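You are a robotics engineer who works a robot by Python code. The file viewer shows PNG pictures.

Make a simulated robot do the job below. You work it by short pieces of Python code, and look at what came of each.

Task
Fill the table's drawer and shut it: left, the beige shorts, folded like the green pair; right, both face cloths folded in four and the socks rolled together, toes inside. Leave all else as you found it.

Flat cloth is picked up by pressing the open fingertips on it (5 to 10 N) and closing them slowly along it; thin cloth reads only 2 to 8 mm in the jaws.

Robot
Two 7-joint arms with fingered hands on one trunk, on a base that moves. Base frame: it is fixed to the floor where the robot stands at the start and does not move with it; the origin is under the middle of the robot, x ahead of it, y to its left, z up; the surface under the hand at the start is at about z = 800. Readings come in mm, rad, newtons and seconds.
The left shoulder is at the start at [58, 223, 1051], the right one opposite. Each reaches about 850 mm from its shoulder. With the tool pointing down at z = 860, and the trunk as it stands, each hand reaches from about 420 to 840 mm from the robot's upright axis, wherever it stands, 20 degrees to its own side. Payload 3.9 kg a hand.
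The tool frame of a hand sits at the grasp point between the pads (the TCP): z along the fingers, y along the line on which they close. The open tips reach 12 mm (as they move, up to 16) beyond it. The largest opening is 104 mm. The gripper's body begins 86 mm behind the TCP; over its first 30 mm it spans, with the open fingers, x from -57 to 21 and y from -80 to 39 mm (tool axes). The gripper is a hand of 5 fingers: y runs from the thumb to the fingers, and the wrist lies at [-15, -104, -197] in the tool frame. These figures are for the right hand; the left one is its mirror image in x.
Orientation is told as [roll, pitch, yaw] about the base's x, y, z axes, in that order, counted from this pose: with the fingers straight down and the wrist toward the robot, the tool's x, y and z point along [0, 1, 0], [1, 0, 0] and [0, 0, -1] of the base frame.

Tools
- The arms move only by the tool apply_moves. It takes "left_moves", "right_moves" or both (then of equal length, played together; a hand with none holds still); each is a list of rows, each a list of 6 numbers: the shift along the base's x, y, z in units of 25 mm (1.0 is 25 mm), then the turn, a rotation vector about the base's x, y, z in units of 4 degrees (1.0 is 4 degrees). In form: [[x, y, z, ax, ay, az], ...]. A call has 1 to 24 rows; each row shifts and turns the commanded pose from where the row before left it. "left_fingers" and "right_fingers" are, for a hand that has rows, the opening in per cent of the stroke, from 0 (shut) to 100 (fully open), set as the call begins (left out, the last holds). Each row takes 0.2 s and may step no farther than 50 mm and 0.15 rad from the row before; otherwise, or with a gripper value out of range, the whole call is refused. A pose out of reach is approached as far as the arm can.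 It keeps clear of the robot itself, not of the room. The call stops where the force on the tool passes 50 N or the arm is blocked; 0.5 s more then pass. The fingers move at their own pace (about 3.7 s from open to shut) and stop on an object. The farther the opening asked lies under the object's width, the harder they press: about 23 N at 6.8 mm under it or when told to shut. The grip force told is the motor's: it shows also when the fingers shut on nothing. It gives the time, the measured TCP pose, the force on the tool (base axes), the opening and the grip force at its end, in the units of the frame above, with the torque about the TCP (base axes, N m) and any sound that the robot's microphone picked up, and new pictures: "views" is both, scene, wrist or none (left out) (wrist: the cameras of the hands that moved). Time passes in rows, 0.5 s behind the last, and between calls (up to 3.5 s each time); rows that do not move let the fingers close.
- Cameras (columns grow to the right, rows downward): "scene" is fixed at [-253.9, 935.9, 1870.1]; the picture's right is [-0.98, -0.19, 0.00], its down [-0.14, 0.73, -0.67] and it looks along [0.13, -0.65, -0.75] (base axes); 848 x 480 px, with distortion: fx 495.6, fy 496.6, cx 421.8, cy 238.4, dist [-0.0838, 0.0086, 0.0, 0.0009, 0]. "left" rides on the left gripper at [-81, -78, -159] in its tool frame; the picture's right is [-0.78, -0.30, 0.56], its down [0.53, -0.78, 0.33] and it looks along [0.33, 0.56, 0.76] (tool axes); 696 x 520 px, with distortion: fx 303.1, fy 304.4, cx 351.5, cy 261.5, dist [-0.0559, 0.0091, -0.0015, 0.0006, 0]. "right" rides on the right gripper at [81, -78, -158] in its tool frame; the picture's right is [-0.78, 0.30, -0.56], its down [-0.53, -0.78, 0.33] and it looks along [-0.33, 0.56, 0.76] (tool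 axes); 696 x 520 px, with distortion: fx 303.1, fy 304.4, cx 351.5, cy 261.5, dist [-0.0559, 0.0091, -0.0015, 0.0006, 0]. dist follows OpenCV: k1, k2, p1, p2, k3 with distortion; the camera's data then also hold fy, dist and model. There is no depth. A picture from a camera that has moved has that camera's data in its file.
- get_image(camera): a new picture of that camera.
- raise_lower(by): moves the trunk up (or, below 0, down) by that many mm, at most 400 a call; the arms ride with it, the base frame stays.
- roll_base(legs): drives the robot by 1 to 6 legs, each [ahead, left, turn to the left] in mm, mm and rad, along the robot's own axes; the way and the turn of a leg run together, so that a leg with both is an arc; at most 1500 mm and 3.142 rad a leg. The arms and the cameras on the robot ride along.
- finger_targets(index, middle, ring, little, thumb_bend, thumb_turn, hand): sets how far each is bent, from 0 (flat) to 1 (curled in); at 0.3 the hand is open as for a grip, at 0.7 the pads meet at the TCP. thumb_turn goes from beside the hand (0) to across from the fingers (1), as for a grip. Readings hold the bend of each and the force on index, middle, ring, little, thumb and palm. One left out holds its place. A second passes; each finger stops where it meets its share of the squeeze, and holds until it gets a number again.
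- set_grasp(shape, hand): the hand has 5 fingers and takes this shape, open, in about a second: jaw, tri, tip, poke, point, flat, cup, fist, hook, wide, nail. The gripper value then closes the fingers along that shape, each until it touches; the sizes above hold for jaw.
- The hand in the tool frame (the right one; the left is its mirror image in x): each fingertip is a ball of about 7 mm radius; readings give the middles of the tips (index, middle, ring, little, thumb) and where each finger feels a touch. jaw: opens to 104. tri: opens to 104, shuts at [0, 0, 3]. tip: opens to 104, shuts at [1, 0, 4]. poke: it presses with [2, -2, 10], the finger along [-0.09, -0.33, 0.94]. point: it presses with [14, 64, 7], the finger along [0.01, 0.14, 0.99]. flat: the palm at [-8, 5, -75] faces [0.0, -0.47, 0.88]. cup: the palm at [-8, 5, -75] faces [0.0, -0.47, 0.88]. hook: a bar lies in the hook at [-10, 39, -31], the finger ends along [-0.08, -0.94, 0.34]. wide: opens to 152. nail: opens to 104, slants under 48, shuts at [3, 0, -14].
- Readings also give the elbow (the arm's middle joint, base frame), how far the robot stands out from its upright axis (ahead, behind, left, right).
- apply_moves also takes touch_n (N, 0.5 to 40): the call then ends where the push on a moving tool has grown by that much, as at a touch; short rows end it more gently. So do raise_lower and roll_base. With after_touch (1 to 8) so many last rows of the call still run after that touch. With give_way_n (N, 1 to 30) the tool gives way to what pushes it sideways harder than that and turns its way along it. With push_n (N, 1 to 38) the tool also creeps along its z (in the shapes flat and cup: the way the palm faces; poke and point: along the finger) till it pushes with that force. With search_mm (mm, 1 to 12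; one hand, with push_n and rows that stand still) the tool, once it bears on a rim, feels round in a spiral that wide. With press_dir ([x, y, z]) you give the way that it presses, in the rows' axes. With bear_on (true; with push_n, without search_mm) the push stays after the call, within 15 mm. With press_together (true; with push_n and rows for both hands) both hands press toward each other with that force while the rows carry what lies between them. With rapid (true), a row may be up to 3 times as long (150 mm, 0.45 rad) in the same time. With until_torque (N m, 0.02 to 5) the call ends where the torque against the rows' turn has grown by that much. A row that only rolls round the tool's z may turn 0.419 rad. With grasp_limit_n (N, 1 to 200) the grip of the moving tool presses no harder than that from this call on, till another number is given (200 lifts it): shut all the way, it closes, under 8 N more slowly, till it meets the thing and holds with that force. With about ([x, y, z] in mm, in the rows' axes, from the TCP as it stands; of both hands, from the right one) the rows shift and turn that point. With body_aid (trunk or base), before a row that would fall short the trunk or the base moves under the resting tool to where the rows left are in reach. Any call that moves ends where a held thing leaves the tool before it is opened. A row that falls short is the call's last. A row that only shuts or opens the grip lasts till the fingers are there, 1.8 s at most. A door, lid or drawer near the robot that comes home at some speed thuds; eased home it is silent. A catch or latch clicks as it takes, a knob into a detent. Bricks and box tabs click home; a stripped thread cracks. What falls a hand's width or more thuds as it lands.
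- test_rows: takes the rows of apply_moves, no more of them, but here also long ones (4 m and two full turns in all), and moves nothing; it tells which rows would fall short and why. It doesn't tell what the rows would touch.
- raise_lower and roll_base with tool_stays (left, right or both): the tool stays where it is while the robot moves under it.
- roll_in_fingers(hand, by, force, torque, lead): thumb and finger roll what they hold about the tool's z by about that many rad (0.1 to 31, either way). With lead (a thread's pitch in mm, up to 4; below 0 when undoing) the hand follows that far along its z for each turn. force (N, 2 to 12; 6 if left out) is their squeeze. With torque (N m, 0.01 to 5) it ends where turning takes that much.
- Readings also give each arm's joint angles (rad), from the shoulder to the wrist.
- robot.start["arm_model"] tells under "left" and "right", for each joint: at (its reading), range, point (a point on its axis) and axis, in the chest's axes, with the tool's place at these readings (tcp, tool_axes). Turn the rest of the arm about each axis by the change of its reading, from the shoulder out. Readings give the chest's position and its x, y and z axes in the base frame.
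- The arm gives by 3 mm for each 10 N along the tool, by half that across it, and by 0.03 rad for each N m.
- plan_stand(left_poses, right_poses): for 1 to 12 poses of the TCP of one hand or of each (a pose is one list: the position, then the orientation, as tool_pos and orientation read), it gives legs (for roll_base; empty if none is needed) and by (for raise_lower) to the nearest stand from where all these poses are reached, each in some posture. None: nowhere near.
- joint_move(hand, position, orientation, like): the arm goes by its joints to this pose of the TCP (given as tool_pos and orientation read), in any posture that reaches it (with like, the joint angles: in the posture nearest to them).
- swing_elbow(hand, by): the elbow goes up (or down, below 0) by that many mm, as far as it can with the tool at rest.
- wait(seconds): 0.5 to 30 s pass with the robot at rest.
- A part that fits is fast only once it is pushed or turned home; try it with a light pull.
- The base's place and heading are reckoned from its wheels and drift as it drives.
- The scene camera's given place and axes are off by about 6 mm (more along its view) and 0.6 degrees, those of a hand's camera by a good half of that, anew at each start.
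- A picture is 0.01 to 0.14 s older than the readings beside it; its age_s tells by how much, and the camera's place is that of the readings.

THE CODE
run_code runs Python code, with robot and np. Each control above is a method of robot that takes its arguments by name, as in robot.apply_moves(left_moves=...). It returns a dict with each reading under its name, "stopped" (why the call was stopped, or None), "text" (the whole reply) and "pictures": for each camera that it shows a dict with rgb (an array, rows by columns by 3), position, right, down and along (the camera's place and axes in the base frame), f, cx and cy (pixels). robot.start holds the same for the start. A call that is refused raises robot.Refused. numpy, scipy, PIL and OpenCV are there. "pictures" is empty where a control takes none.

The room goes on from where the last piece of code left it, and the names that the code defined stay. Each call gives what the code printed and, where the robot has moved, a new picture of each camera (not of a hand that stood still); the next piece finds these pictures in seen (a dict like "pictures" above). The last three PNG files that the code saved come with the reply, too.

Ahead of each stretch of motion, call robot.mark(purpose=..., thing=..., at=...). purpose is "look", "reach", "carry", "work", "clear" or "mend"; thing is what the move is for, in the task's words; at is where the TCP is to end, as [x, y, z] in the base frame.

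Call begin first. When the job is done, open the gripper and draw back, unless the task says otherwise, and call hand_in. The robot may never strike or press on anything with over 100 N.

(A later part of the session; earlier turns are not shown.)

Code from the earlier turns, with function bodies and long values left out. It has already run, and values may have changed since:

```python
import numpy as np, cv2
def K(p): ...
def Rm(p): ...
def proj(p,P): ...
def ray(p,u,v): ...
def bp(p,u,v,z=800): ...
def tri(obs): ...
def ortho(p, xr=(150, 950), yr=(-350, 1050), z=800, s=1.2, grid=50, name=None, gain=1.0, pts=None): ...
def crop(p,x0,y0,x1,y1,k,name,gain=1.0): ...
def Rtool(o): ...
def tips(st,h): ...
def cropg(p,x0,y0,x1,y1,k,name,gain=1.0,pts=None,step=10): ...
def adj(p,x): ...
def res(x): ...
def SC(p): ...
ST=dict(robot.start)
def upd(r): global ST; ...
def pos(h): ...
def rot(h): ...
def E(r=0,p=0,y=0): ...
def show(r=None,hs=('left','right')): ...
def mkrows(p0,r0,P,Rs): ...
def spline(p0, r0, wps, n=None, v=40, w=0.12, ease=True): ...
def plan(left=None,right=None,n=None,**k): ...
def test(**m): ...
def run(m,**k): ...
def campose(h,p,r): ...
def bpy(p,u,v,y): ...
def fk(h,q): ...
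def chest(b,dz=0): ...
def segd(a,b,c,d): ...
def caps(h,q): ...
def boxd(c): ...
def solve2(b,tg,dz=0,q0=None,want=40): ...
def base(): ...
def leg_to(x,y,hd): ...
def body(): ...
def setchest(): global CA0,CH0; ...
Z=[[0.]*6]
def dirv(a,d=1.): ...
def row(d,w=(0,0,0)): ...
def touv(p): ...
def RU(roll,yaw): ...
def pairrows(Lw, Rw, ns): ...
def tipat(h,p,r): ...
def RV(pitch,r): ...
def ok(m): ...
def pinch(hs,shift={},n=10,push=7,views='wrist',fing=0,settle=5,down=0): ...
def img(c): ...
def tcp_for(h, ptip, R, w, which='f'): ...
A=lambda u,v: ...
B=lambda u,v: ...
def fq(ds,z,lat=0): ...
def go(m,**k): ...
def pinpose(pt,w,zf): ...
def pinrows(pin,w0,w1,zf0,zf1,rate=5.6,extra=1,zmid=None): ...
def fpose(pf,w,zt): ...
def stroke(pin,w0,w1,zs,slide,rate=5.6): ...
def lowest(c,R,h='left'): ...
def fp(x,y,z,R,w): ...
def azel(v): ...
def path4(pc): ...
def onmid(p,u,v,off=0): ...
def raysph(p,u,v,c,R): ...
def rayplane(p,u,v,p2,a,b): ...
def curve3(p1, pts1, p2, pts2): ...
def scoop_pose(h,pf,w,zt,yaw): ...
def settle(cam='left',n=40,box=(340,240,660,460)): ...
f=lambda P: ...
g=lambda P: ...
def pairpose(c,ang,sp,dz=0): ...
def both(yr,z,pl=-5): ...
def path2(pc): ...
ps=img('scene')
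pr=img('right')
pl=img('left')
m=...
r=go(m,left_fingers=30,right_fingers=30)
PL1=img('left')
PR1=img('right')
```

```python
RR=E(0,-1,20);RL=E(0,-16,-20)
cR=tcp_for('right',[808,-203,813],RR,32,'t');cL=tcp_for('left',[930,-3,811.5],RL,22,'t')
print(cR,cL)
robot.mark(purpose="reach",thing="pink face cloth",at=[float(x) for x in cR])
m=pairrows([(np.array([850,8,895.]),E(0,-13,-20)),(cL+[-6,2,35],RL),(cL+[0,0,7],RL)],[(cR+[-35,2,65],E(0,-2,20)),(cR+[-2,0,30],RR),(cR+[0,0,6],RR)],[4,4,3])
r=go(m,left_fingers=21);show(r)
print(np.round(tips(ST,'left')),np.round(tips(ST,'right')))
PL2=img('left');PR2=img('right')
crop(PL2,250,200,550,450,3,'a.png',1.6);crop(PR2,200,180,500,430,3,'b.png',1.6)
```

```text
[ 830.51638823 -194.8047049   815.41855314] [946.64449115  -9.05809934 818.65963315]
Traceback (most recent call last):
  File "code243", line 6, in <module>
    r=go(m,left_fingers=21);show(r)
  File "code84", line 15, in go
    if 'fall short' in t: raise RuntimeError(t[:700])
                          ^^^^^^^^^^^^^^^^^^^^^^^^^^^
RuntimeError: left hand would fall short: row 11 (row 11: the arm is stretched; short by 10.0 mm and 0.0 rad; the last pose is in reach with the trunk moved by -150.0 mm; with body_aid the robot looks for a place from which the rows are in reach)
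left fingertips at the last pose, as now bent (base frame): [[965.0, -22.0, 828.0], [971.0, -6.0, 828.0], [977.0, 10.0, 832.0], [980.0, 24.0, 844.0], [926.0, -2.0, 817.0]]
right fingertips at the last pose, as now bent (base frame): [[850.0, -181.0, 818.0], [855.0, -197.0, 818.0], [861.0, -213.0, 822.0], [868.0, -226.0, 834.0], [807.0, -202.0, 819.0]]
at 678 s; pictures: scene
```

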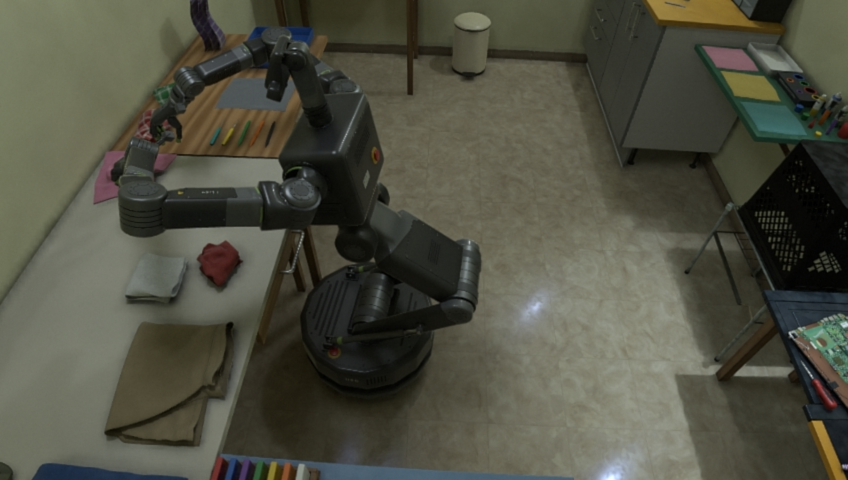

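```python
RL=E(0,-22,-15);cL=tcp_for('left',[928,-3,811.5],RL,22,'t');print(cL,lowest(cL,RL))
m=pairrows([(np.array([850,8,895.]),E(0,-17,-17)),(cL+[-6,2,35],RL),(cL+[0,0,7],RL)],[(cR+[-35,2,65],E(0,-2,20)),(cR+[-2,0,30],RR),(cR+[0,0,6],RR)],[4,4,3])
r=go(m,left_fingers=21);show(r)
print(np.round(tips(ST,'left')),np.round(tips(ST,'right')))
PL2=img('left');PR2=img('right')
crop(PL2,250,200,550,450,3,'a.png',1.6);crop(PR2,200,180,500,430,3,'b.png',1.6)
```

```text
[944.29254142  -7.36557332 820.47189298] {'wrist': (783, 51, 916), 'j6': (739, 68, 937), 'cam': (795, -51, 910), 'knI': (950, -19, 890), 'knL': (959, 40, 893), 'pipI': (967, -19, 858), 'pipL': (971, 30, 862), 'back': (883, 24, 895), 'thumb': (880, 4, 837)}
left pos [943.5, -8.0, 828.1] ori [  0.2 -21.5 -15.4] F [0.6, 0.3, 0.4] w 22.0 g 0.1 ff [0.1, 0.0, 0.1, 0.0, 0.0, 0.0] elb [508.0, 172.0, 1031.0]
right pos [830.4, -194.6, 821.4] ori [ 0.1 -0.9 19.9] F [-0.4, -0.1, 1.5] w 32.9 g 0.1 ff [0.0, 0.0, 0.0, 0.0, 0.0, 0.0] elb [483.0, -417.0, 1054.0]
[[959. -19. 831.]
 [963.  -3. 831.]
 [969.  15. 835.]
 [969.  30. 847.]
 [928.  -4. 819.]] [[ 850. -181.  817.]
 [ 856. -196.  818.]
 [ 861. -213.  822.]
 [ 869. -226.  834.]
 [ 808. -203.  819.]]
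at 682 s; pictures: scene, right, left, a.png, b.png
```

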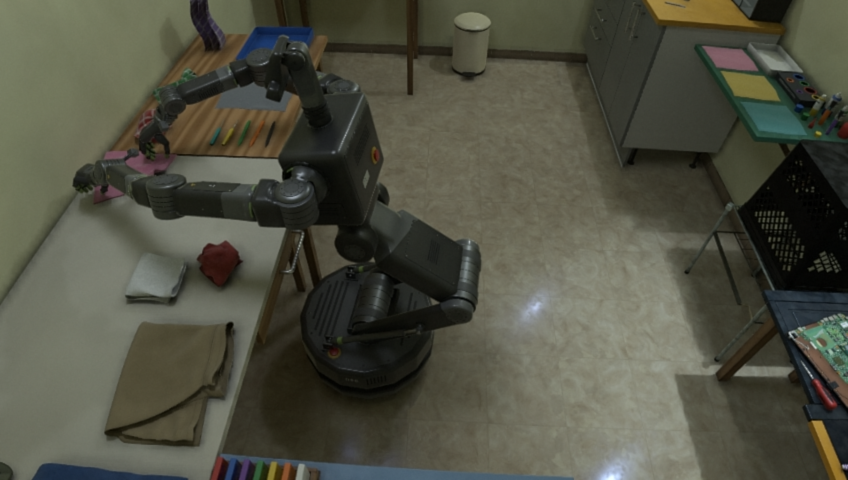

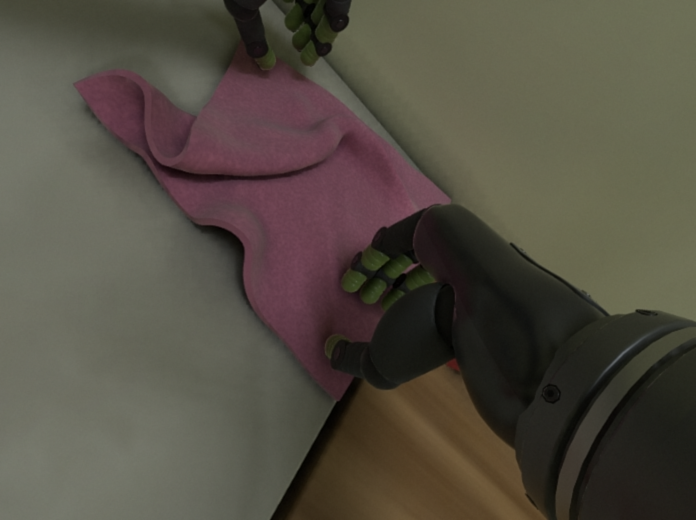

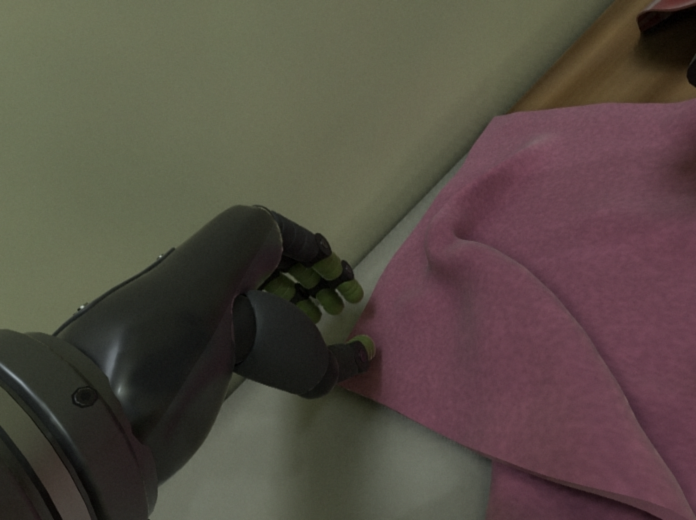

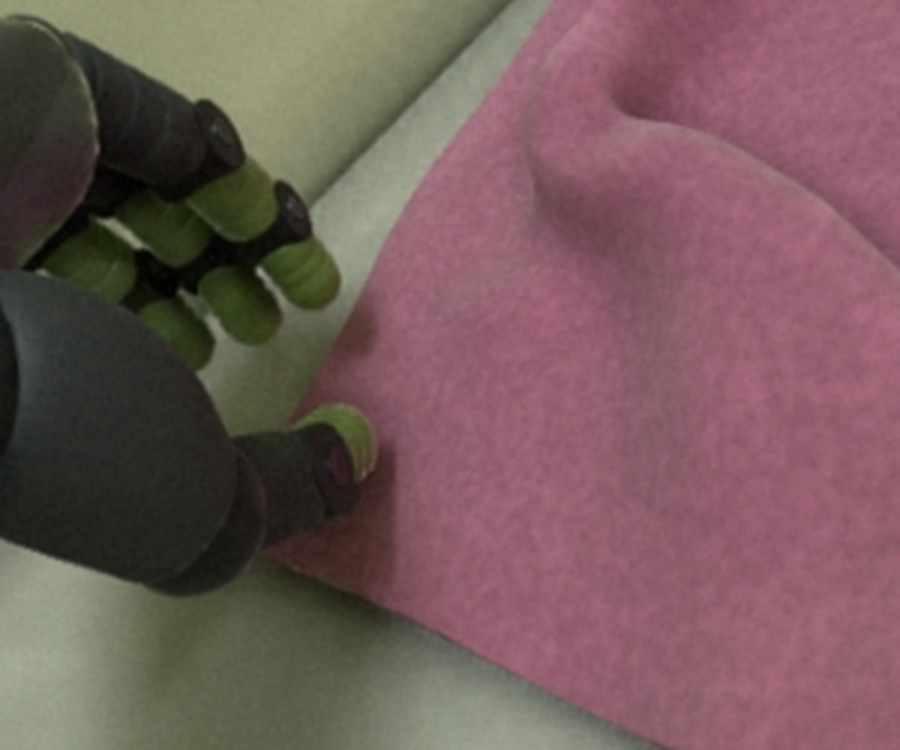

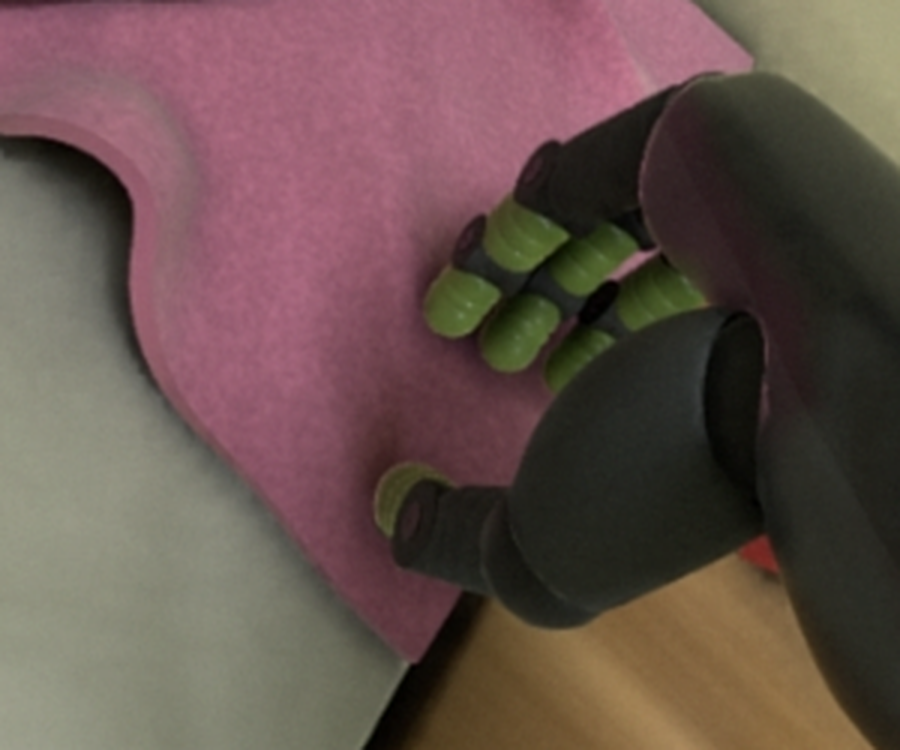

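```python
robot.mark(purpose="work",thing="pink face cloth",at=[830,-195,815])
kw={h+'_moves':[row((0,0,-2.5))]*2+Z*4 for h in ('left','right')}
r=upd(robot.apply_moves(**kw,push_n=7,press_dir=[0,0,-1]));show(r)
print(np.round(tips(ST,'left'),1),np.round(tips(ST,'right'),1))
r=upd(robot.apply_moves(right_moves=Z*12,right_fingers=0,push_n=7,press_dir=[0,0,-1]));show(r)
PL2=img('left');PR2=img('right')
crop(PR2,200,180,500,430,3,'b.png',1.6)
```

```text
left pos [942.8, -6.9, 819.1] ori [  0.2 -21.6 -15.4] F [0.3, 0.8, 7.7] w 21.1 g 0.1 ff [0.1, 0.0, 0.0, 0.1, 0.0, 0.0] elb [508.0, 169.0, 1024.0]
right pos [829.5, -193.7, 814.8] ori [ 0.1 -1.  19.9] F [-1.1, -0.1, 7.6] w 30.0 g 0.1 ff [0.1, 0.0, 0.1, 0.0, 0.0, 0.0] elb [484.0, -415.0, 1049.0]
[[958.7 -17.9 822.3]
 [962.6  -1.8 822.5]
 [967.8  15.8 825.8]
 [968.3  30.7 837.6]
 [928.4  -3.2 810.4]] [[ 849.4 -180.4  810.6]
 [ 854.  -196.9  812. ]
 [ 860.1 -211.7  815.6]
 [ 867.7 -225.4  827.1]
 [ 807.6 -201.1  810.8]]
left pos [943.1, -7.2, 820.7] ori [  0.2 -21.7 -15.4] F [1.4, 0.3, 8.7] w 20.9 g 0.1 ff [0.1, 0.1, 0.0, 0.0, 0.0, 0.1] elb [508.0, 169.0, 1024.0]
right pos [829.5, -193.3, 815.5] ori [ 0.1 -1.1 20. ] F [-1.5, -0.1, 7.3] w 0.0 g 23.0 ff [0.0, 0.0, 0.1, 0.0, 0.0, 0.0] elb [484.0, -416.0, 1049.0]
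at 686 s; pictures: scene, right, left, b.png
```

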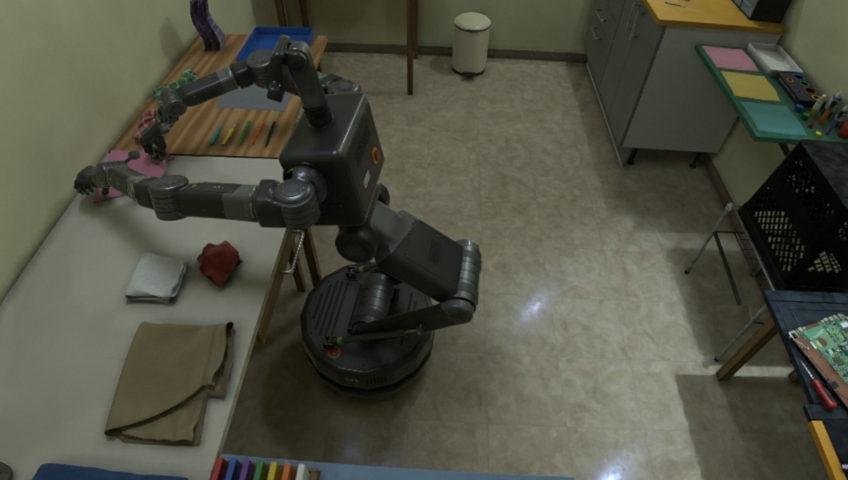

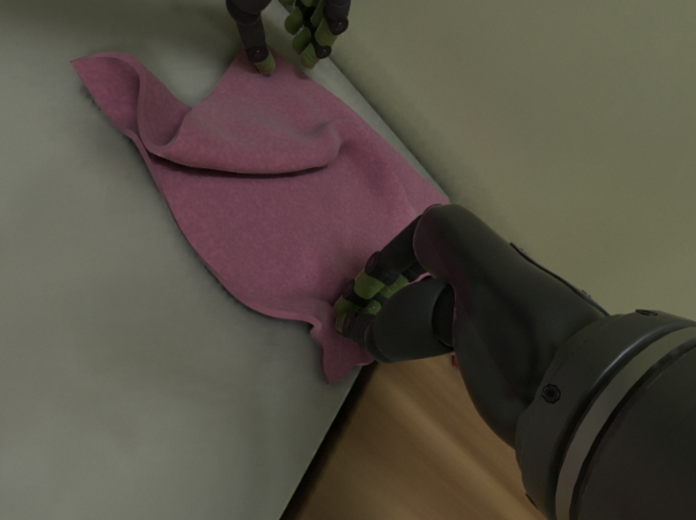

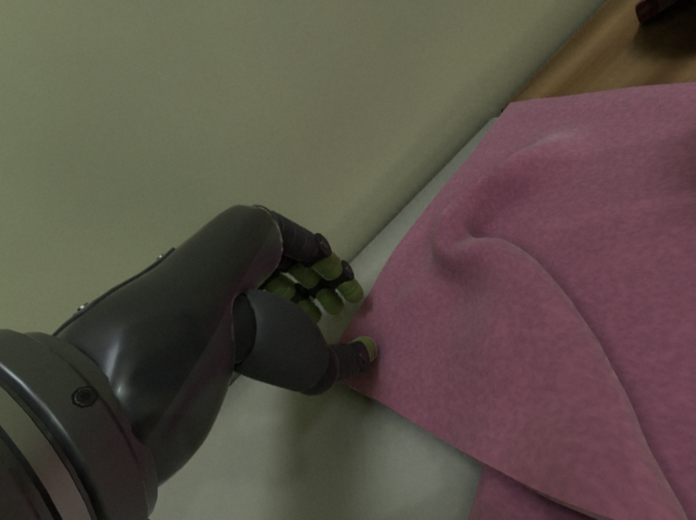

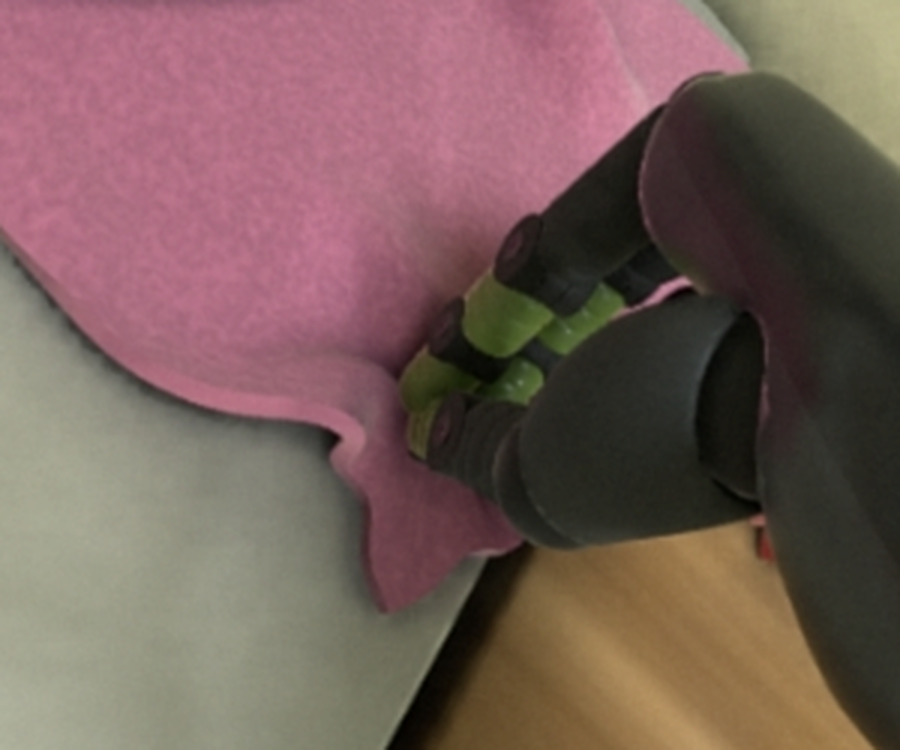

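```python
robot.mark(purpose="work",thing="pink face cloth",at=[712,-183,824])
pL=pos('left');pR=pos('right')
m=pairrows([(pL+[-8,8,0.6],None),(pL+[-34,31,0.6],None)],[(pR+[-28,3,8],None),(pR+[-116,10,9],None)],[3,8])
r=go(m);show(r)
PL3=settle('left',box=(350,100,696,520));PR3=img('right');ps=img('scene')
ortho(PR3,(620,1000),(-270,110),803,2.4,name='a.png',gain=1.6)
ortho(PL3,(620,1000),(-270,110),803,2.4,name='b.png',gain=1.6)
```

```text
left pos [908.8, 22.3, 820.3] ori [  0.  -21.8 -15.4] F [1.6, -0.4, 7.1] w 20.4 g 0.0 ff [0.0, 0.0, 0.0, 0.1, 0.0, 0.0] elb [498.0, 238.0, 1044.0]
right pos [713.6, -185.1, 821.7] ori [ 0.1 -0.9 19.9] F [0.2, -0.3, 1.0] w 0.0 g 22.9 ff [0.0, 0.1, 0.0, 0.0, 0.1, 0.0] elb [446.0, -482.0, 1071.0]
pictures 5 last diff 0
at 689 s; pictures: scene, right, left, a.png, b.png
```

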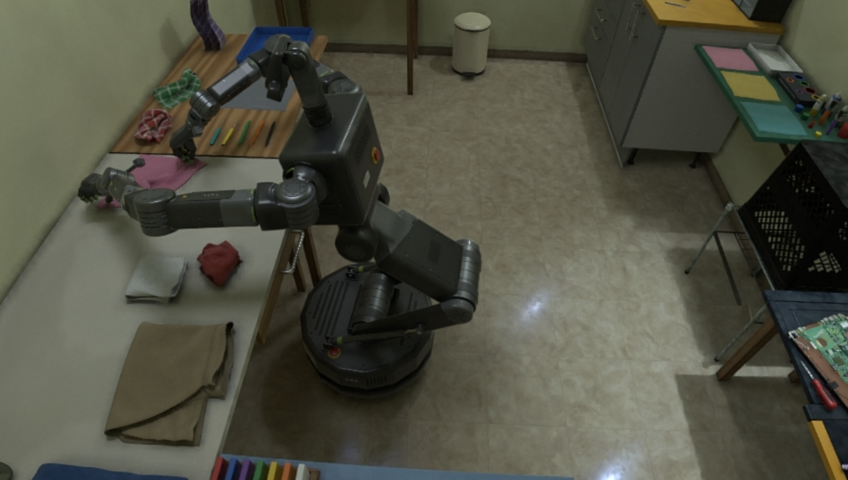

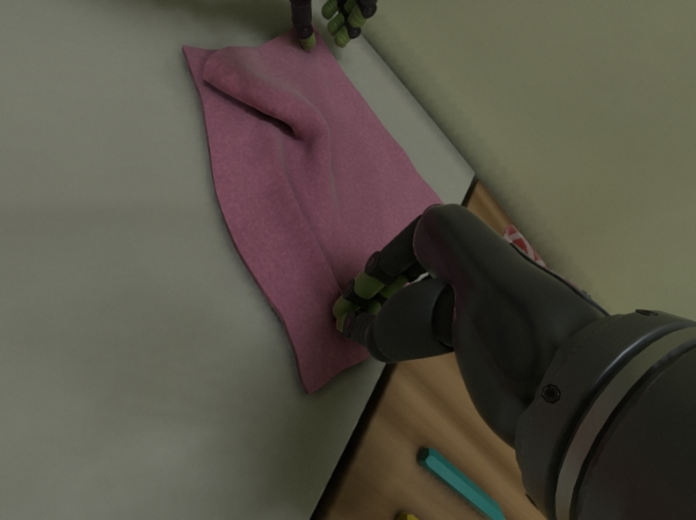

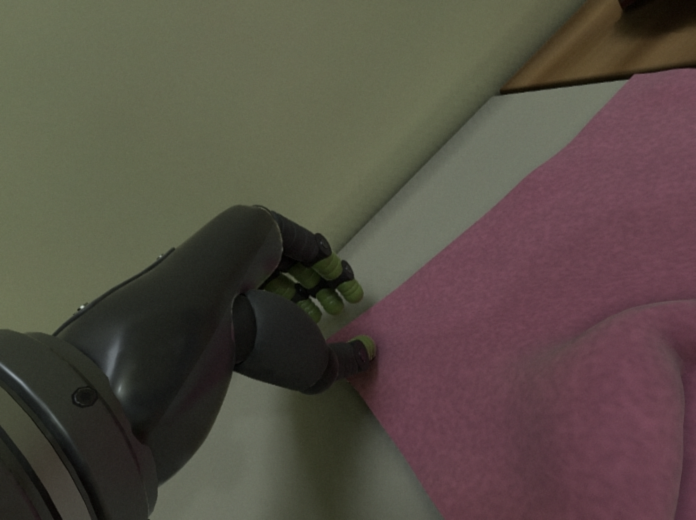

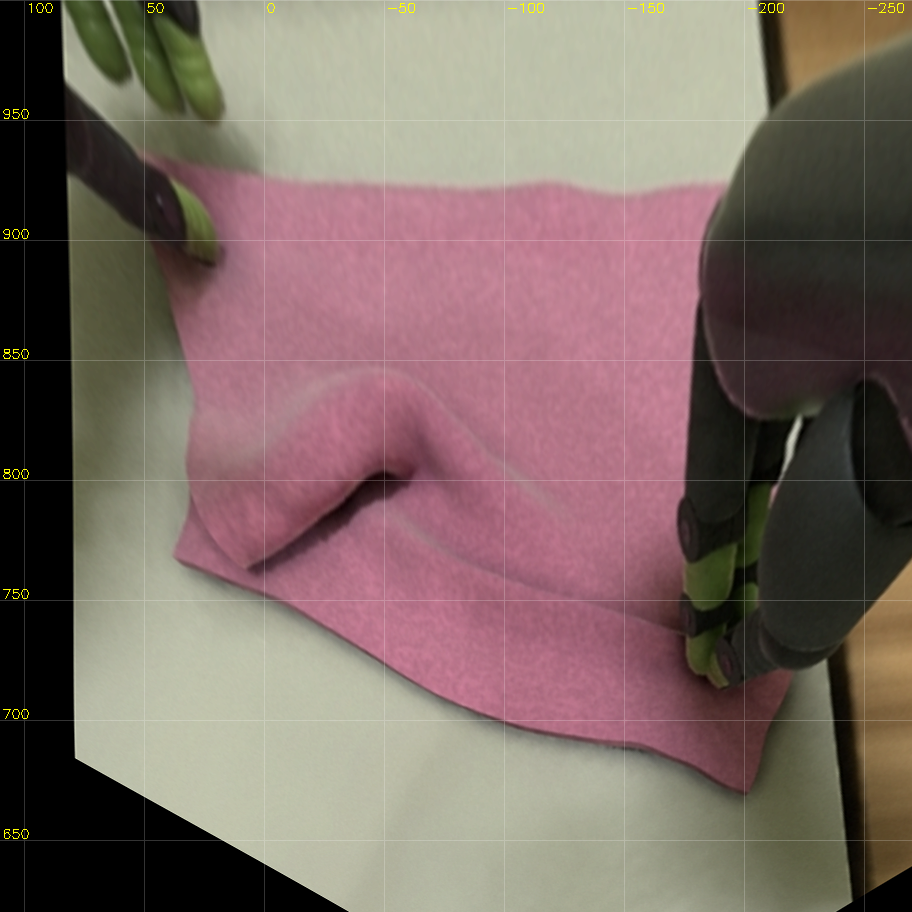

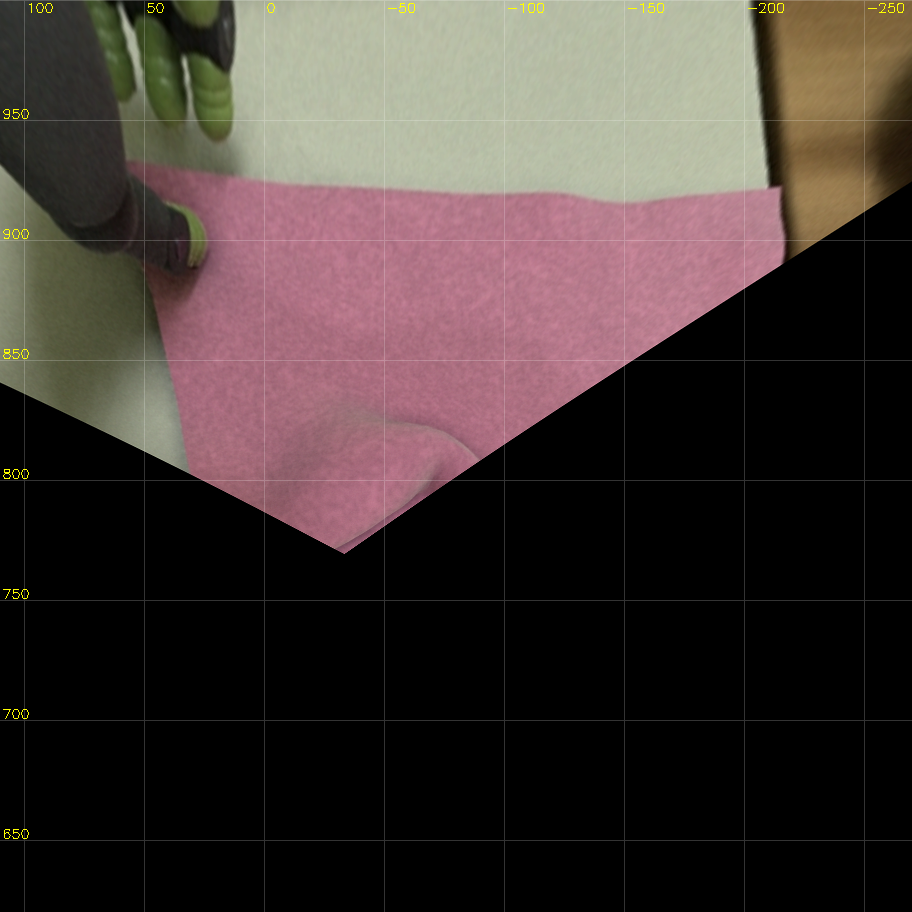

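```python
robot.mark(purpose="work",thing="pink face cloth",at=[618,-170,821])
pL=pos('left');pR=pos('right')
m=pairrows([(pL+[-95,15,0.2],None)],[(pR+[-99,13,-1],None)],[7])
r=go(m);show(r)
robot.mark(purpose="reach",thing="pink face cloth",at=[796,-172,816])
r=upd(robot.apply_moves(right_moves=Z*3+[row((0,0,8))]*3,right_fingers=27));show(r)
PL3=settle('left',box=(350,100,696,520));PR3=img('right');ps=img('scene')
ortho(PR3,(520,900),(-270,110),803,2.4,name='a.png',gain=1.6)
ortho(PL3,(520,900),(-270,110),803,2.4,name='b.png',gain=1.6)
```

```text
left pos [813.5, 37.9, 819.8] ori [  0.  -21.9 -15.3] F [1.1, 0.2, 7.2] w 23.9 g 0.0 ff [0.1, 0.1, 0.0, 0.0, 0.0, 0.1] elb [463.0, 321.0, 1047.0]
right pos [615.4, -170.9, 820.7] ori [ 0.1 -0.9 19.9] F [0.0, -0.2, 1.2] w 0.0 g 22.1 ff [0.0, 0.0, 0.0, 0.1, 0.0, 0.0] elb [426.0, -506.0, 1071.0]
left pos [813.2, 37.4, 820.3] ori [  0.  -21.8 -15.4] F [0.5, 0.1, 7.7] w 21.7 g 0.0 ff [0.1, 0.0, 0.0, 0.0, 0.0, 0.0] elb [463.0, 321.0, 1048.0]
right pos [614.6, -171.2, 844.8] ori [ 0.1 -0.9 19.9] F [-0.8, 0.0, 1.3] w 28.3 g 0.1 ff [0.0, 0.0, 0.0, 0.0, 0.0, 0.1] elb [423.0, -507.0, 1082.0]
pictures 4 last diff 0
at 693 s; pictures: scene, right, left, a.png, b.png
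```

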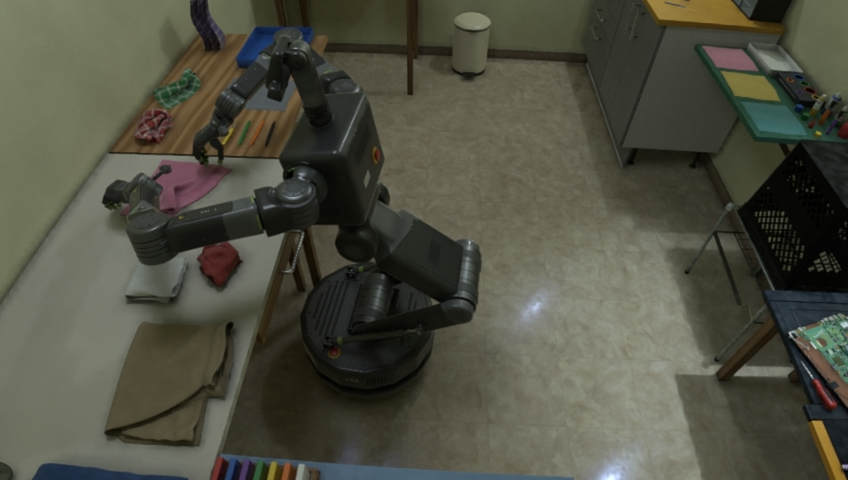

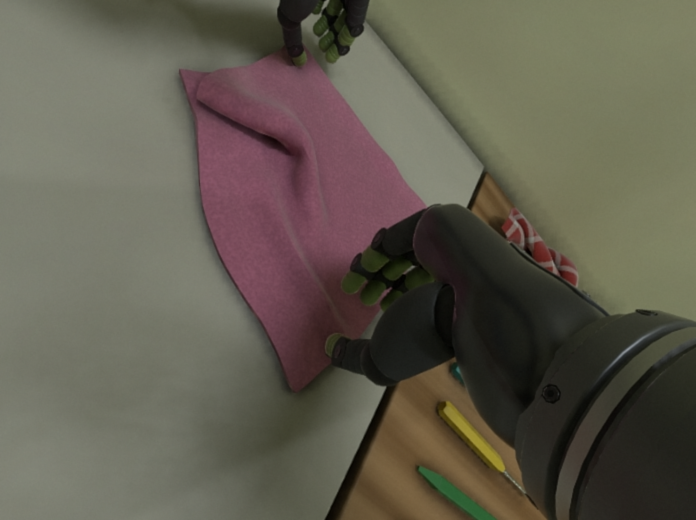

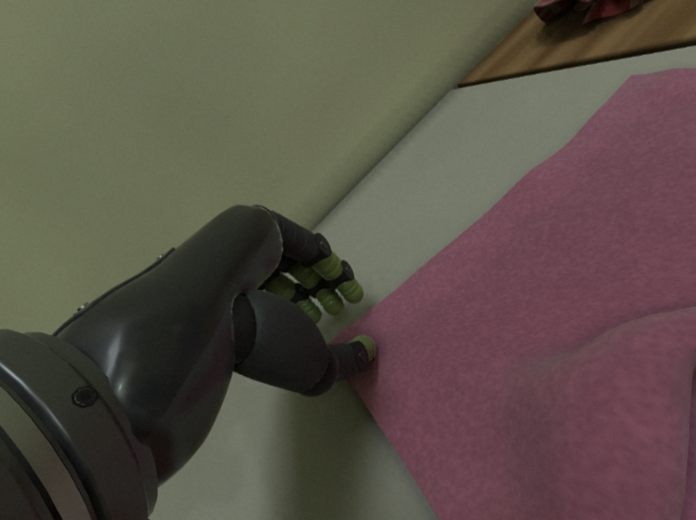

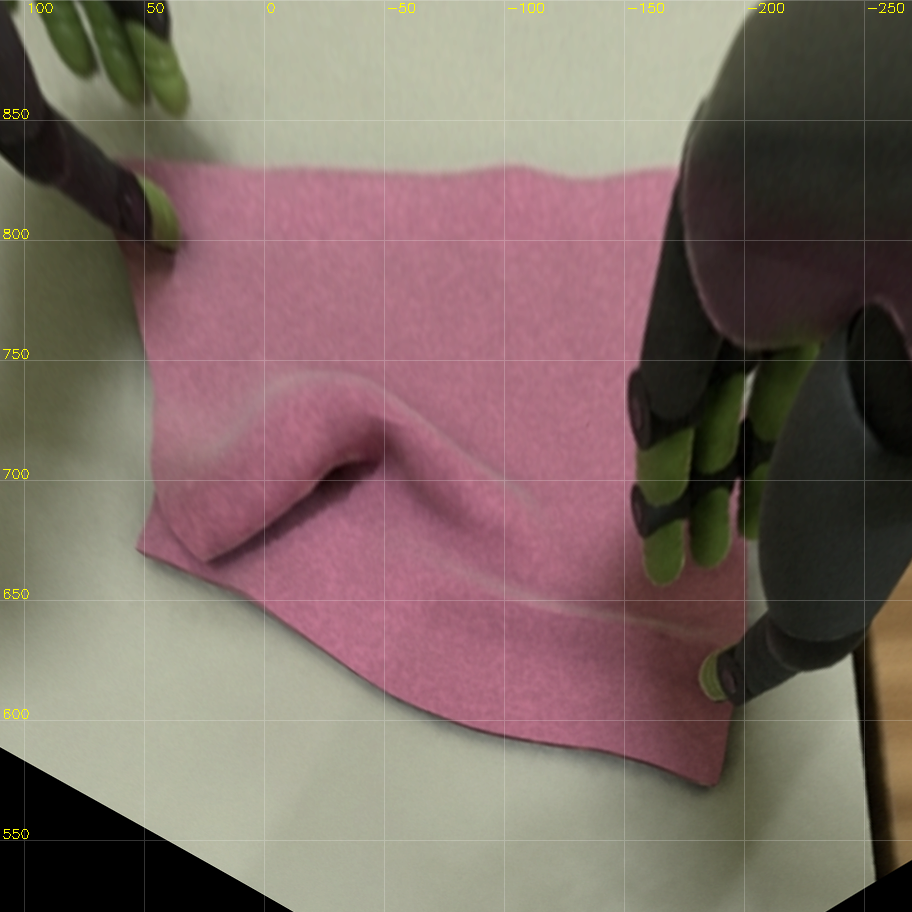

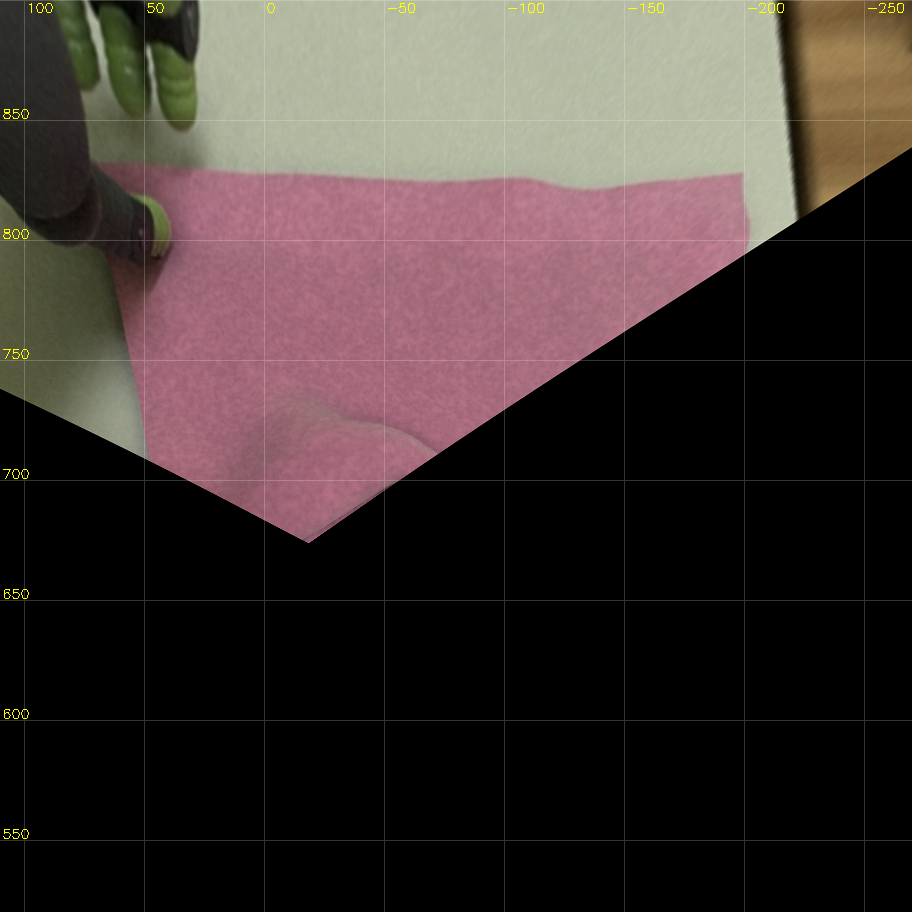

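```python
robot.mark(purpose="reach",thing="pink face cloth",at=[794,-173,816])
RL=E(0,-1,-10);RR=E(0,-1,10);cL=np.array([798,41,814.]);cR=np.array([794,-173,815.])
pL=pos('left')
m=pairrows([(pL+[0,0,12],None),(cL+[2,0,18],E(0,-6,-11)),(cL+[0,0,6],RL)],[(np.array([670,-172,858.]),E(0,-1,17)),(cR+[-8,0,26],RR),(cR+[0,0,6],RR)],[3,5,3])
r=go(m,left_fingers=27);show(r)
print(np.round(tips(ST,'left')),np.round(tips(ST,'right')))
PL2=img('left');PR2=img('right')
crop(PL2,250,200,550,450,3,'a.png',1.6);crop(PR2,200,180,500,430,3,'b.png',1.6)
```

```text
left pos [798.7, 42.5, 815.0] ori [ 0.  -1.2 -9.7] F [0.1, 0.3, 1.7] w 29.8 g 0.1 ff [0.0, 0.1, 0.1, 0.0, 0.0, 0.0] elb [480.0, 282.0, 1083.0]
right pos [795.0, -172.2, 820.8] ori [-0.1 -1.1  9.9] F [-0.4, 0.0, 1.1] w 28.1 g 0.0 ff [0.1, 0.0, 0.0, 0.1, 0.0, 0.0] elb [481.0, -422.0, 1062.0]
[[818.  33. 811.]
 [822.  50. 812.]
 [824.  66. 815.]
 [828.  80. 827.]
 [777.  46. 812.]] [[ 814. -164.  817.]
 [ 818. -180.  817.]
 [ 821. -195.  823.]
 [ 825. -210.  833.]
 [ 772. -176.  817.]]
at 696 s; pictures: scene, right, left, a.png, b.png
```

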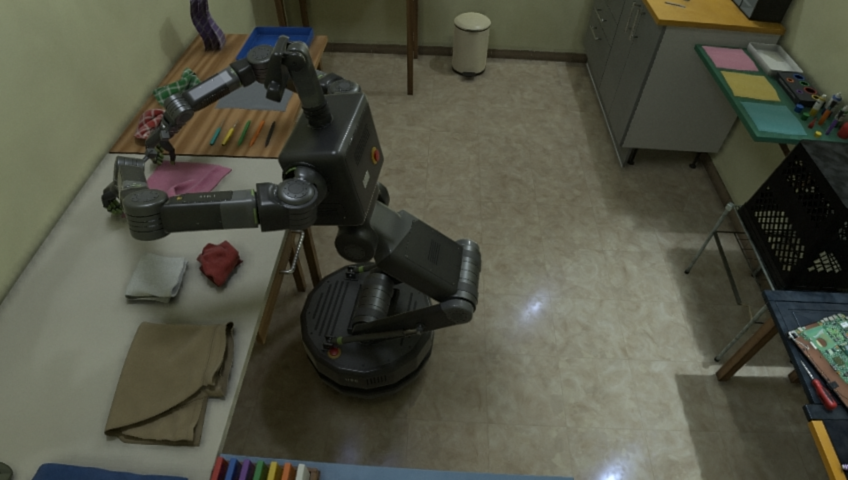

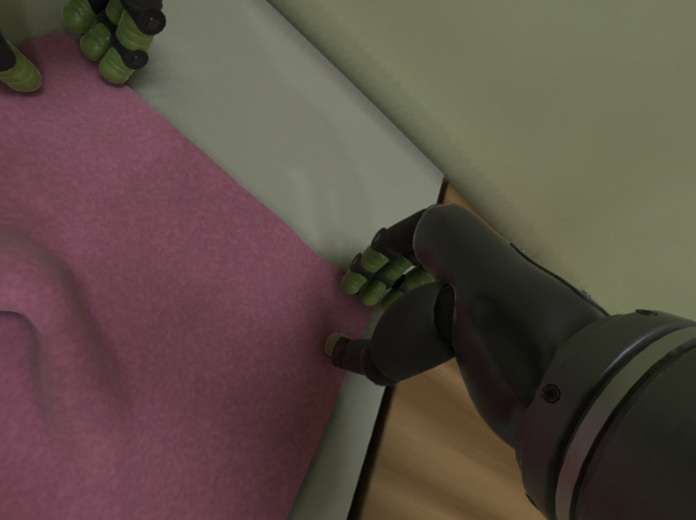

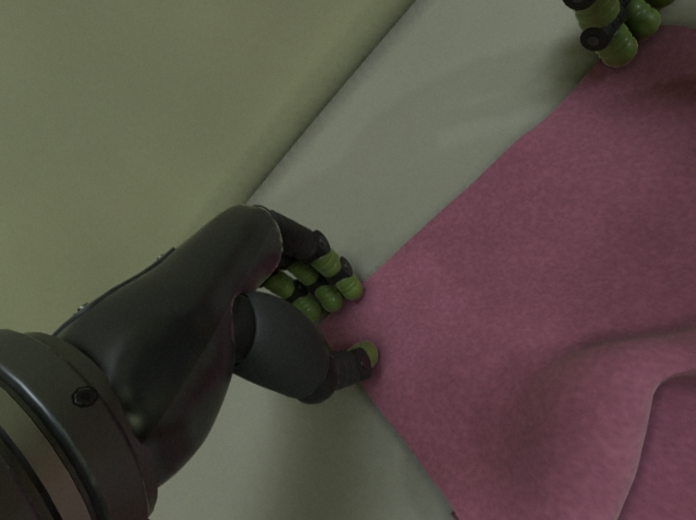

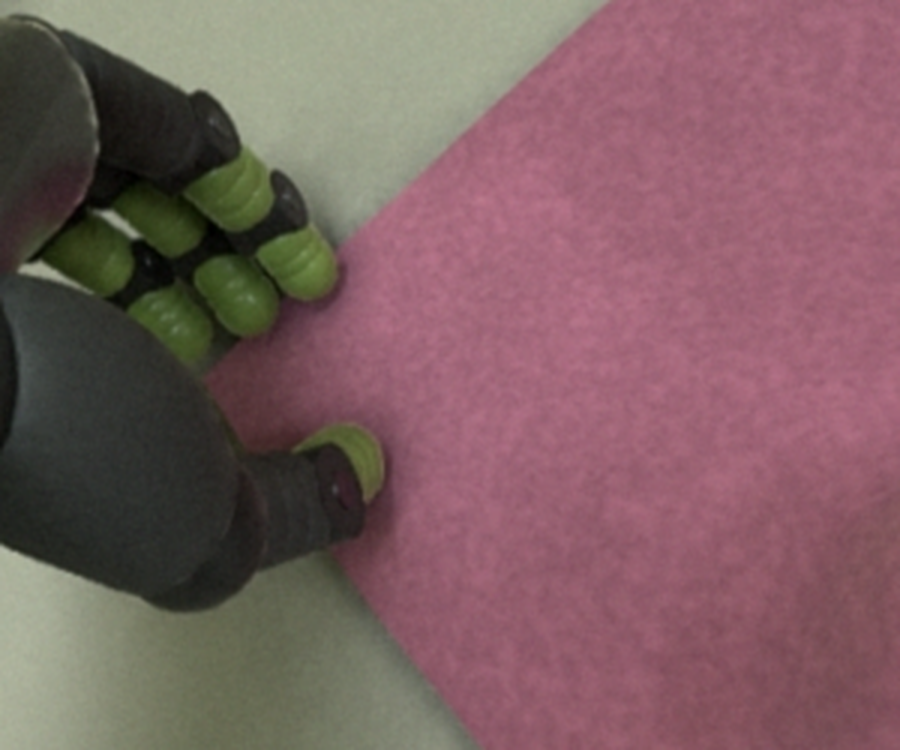

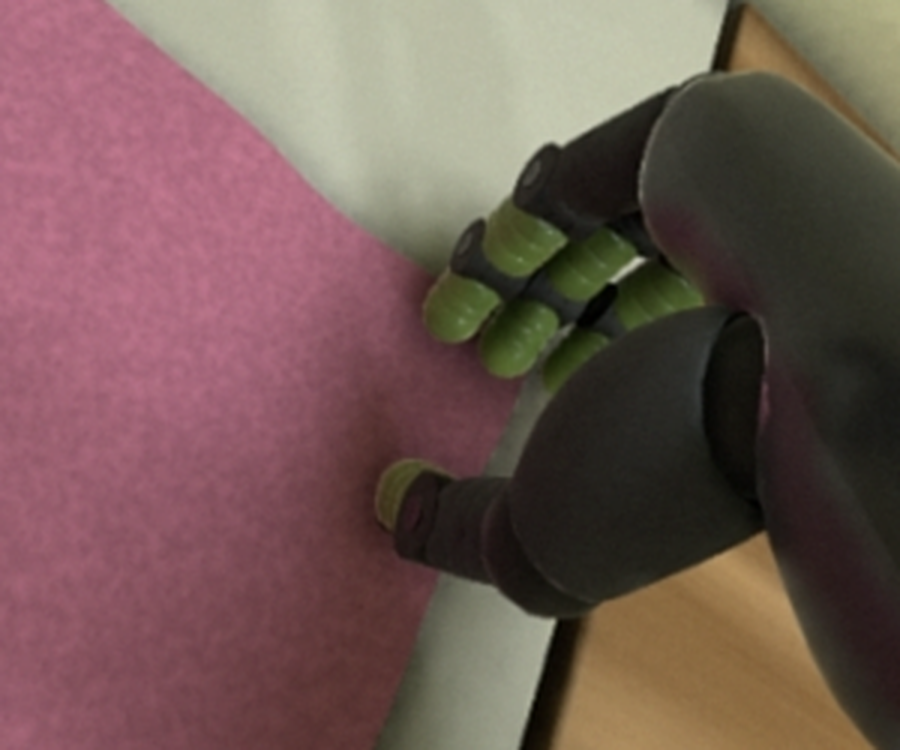

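```python
o1=ortho(PL2,(740,880),(-30,110),804,6,grid=10,pts=tips(ST,'left'),name='a.png',gain=1.7)
o2=ortho(PR2,(740,880),(-240,-100),804,6,grid=10,pts=tips(ST,'right'),name='b.png',gain=1.7)
o1=ortho(PR2,(740,880),(-30,110),804,6,grid=10,pts=tips(ST,'left'),name='c.png',gain=1.7)
```

```text
at 696 s; pictures: a.png, b.png, c.png
```

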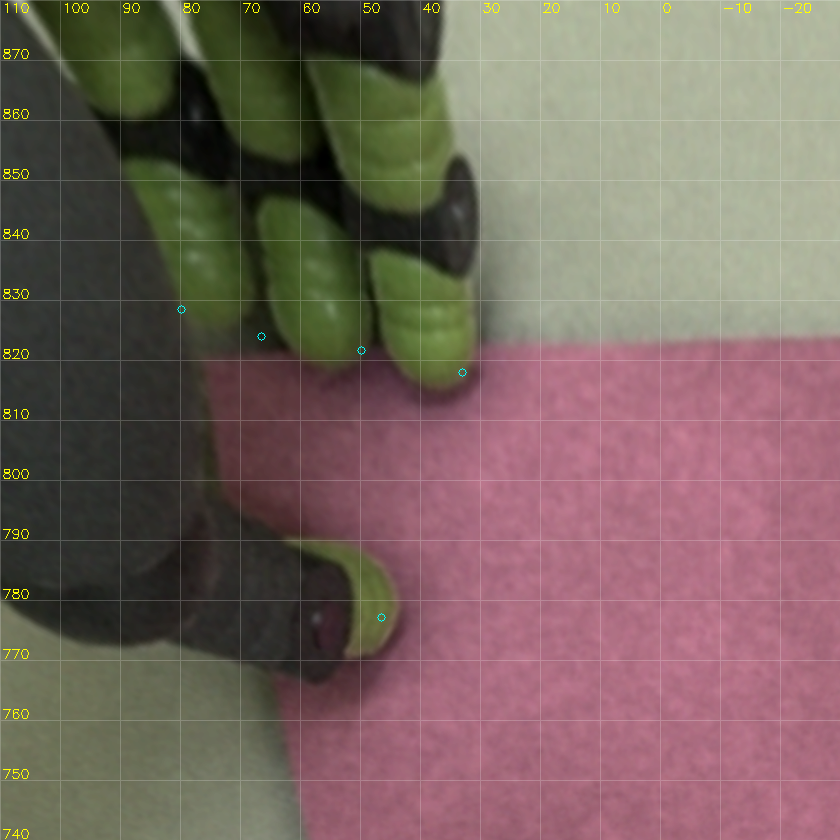

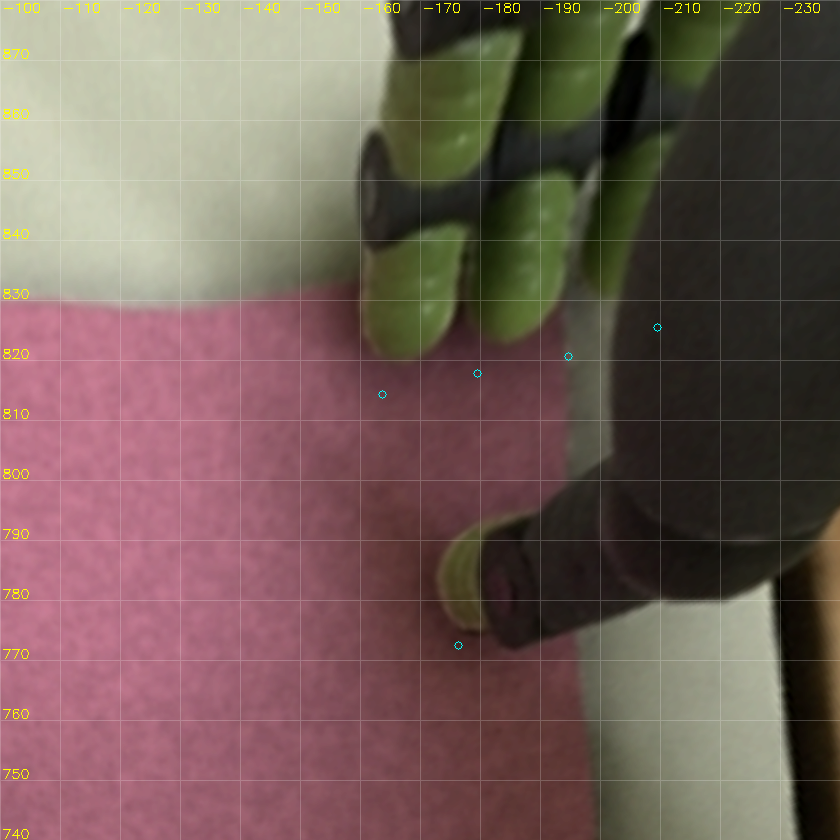

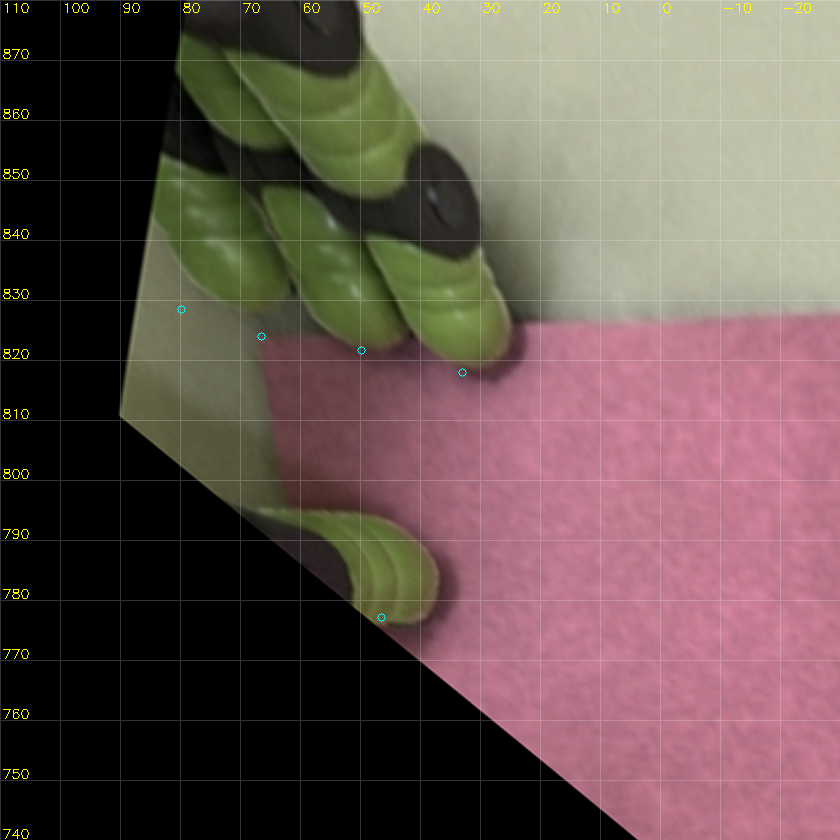

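```python
robot.mark(purpose="work",thing="pink face cloth",at=[790,43,814])
r=upd(robot.apply_moves(left_moves=[row((0,0,5)),row((-4,0,1)),row((-5,0,-1))],right_moves=[row((1,0.5,0))]*3))
r=pinch(('left','right'),n=8,down=4,settle=4)
PL2=img('left');PR2=img('right')
crop(PL2,250,200,550,450,3,'a.png',1.6);crop(PR2,200,180,500,430,3,'b.png',1.6)
```

```text
left pos [790.4, 41.9, 814.1] ori [-0.1 -1.3 -9.7] F [-0.3, 0.6, 8.0] w 27.3 g 0.0 ff [0.0, 0.0, 0.0, 0.0, 0.1, 0.0] elb [478.0, 286.0, 1082.0]
right pos [797.2, -170.7, 814.7] ori [-0.1 -1.2  9.9] F [-0.9, -1.1, 7.5] w 28.4 g 0.2 ff [0.0, 0.0, 0.1, 0.1, 0.1, 0.0] elb [482.0, -418.0, 1057.0]
left pos [790.7, 41.8, 814.2] ori [-0.1 -1.4 -9.7] F [0.8, 0.2, 6.4] w 0.0 g 23.0 ff [0.0, 0.0, 0.0, 0.1, 0.1, 0.1] elb [478.0, 286.0, 1082.0]
right pos [798.0, -170.8, 815.1] ori [-0.1 -1.3  9.9] F [-1.2, -1.8, 8.6] w 0.0 g 23.1 ff [0.0, 0.0, 0.1, 0.0, 0.0, 0.1] elb [482.0, -418.0, 1057.0]
at 702 s; pictures: scene, right, left, a.png, b.png
```

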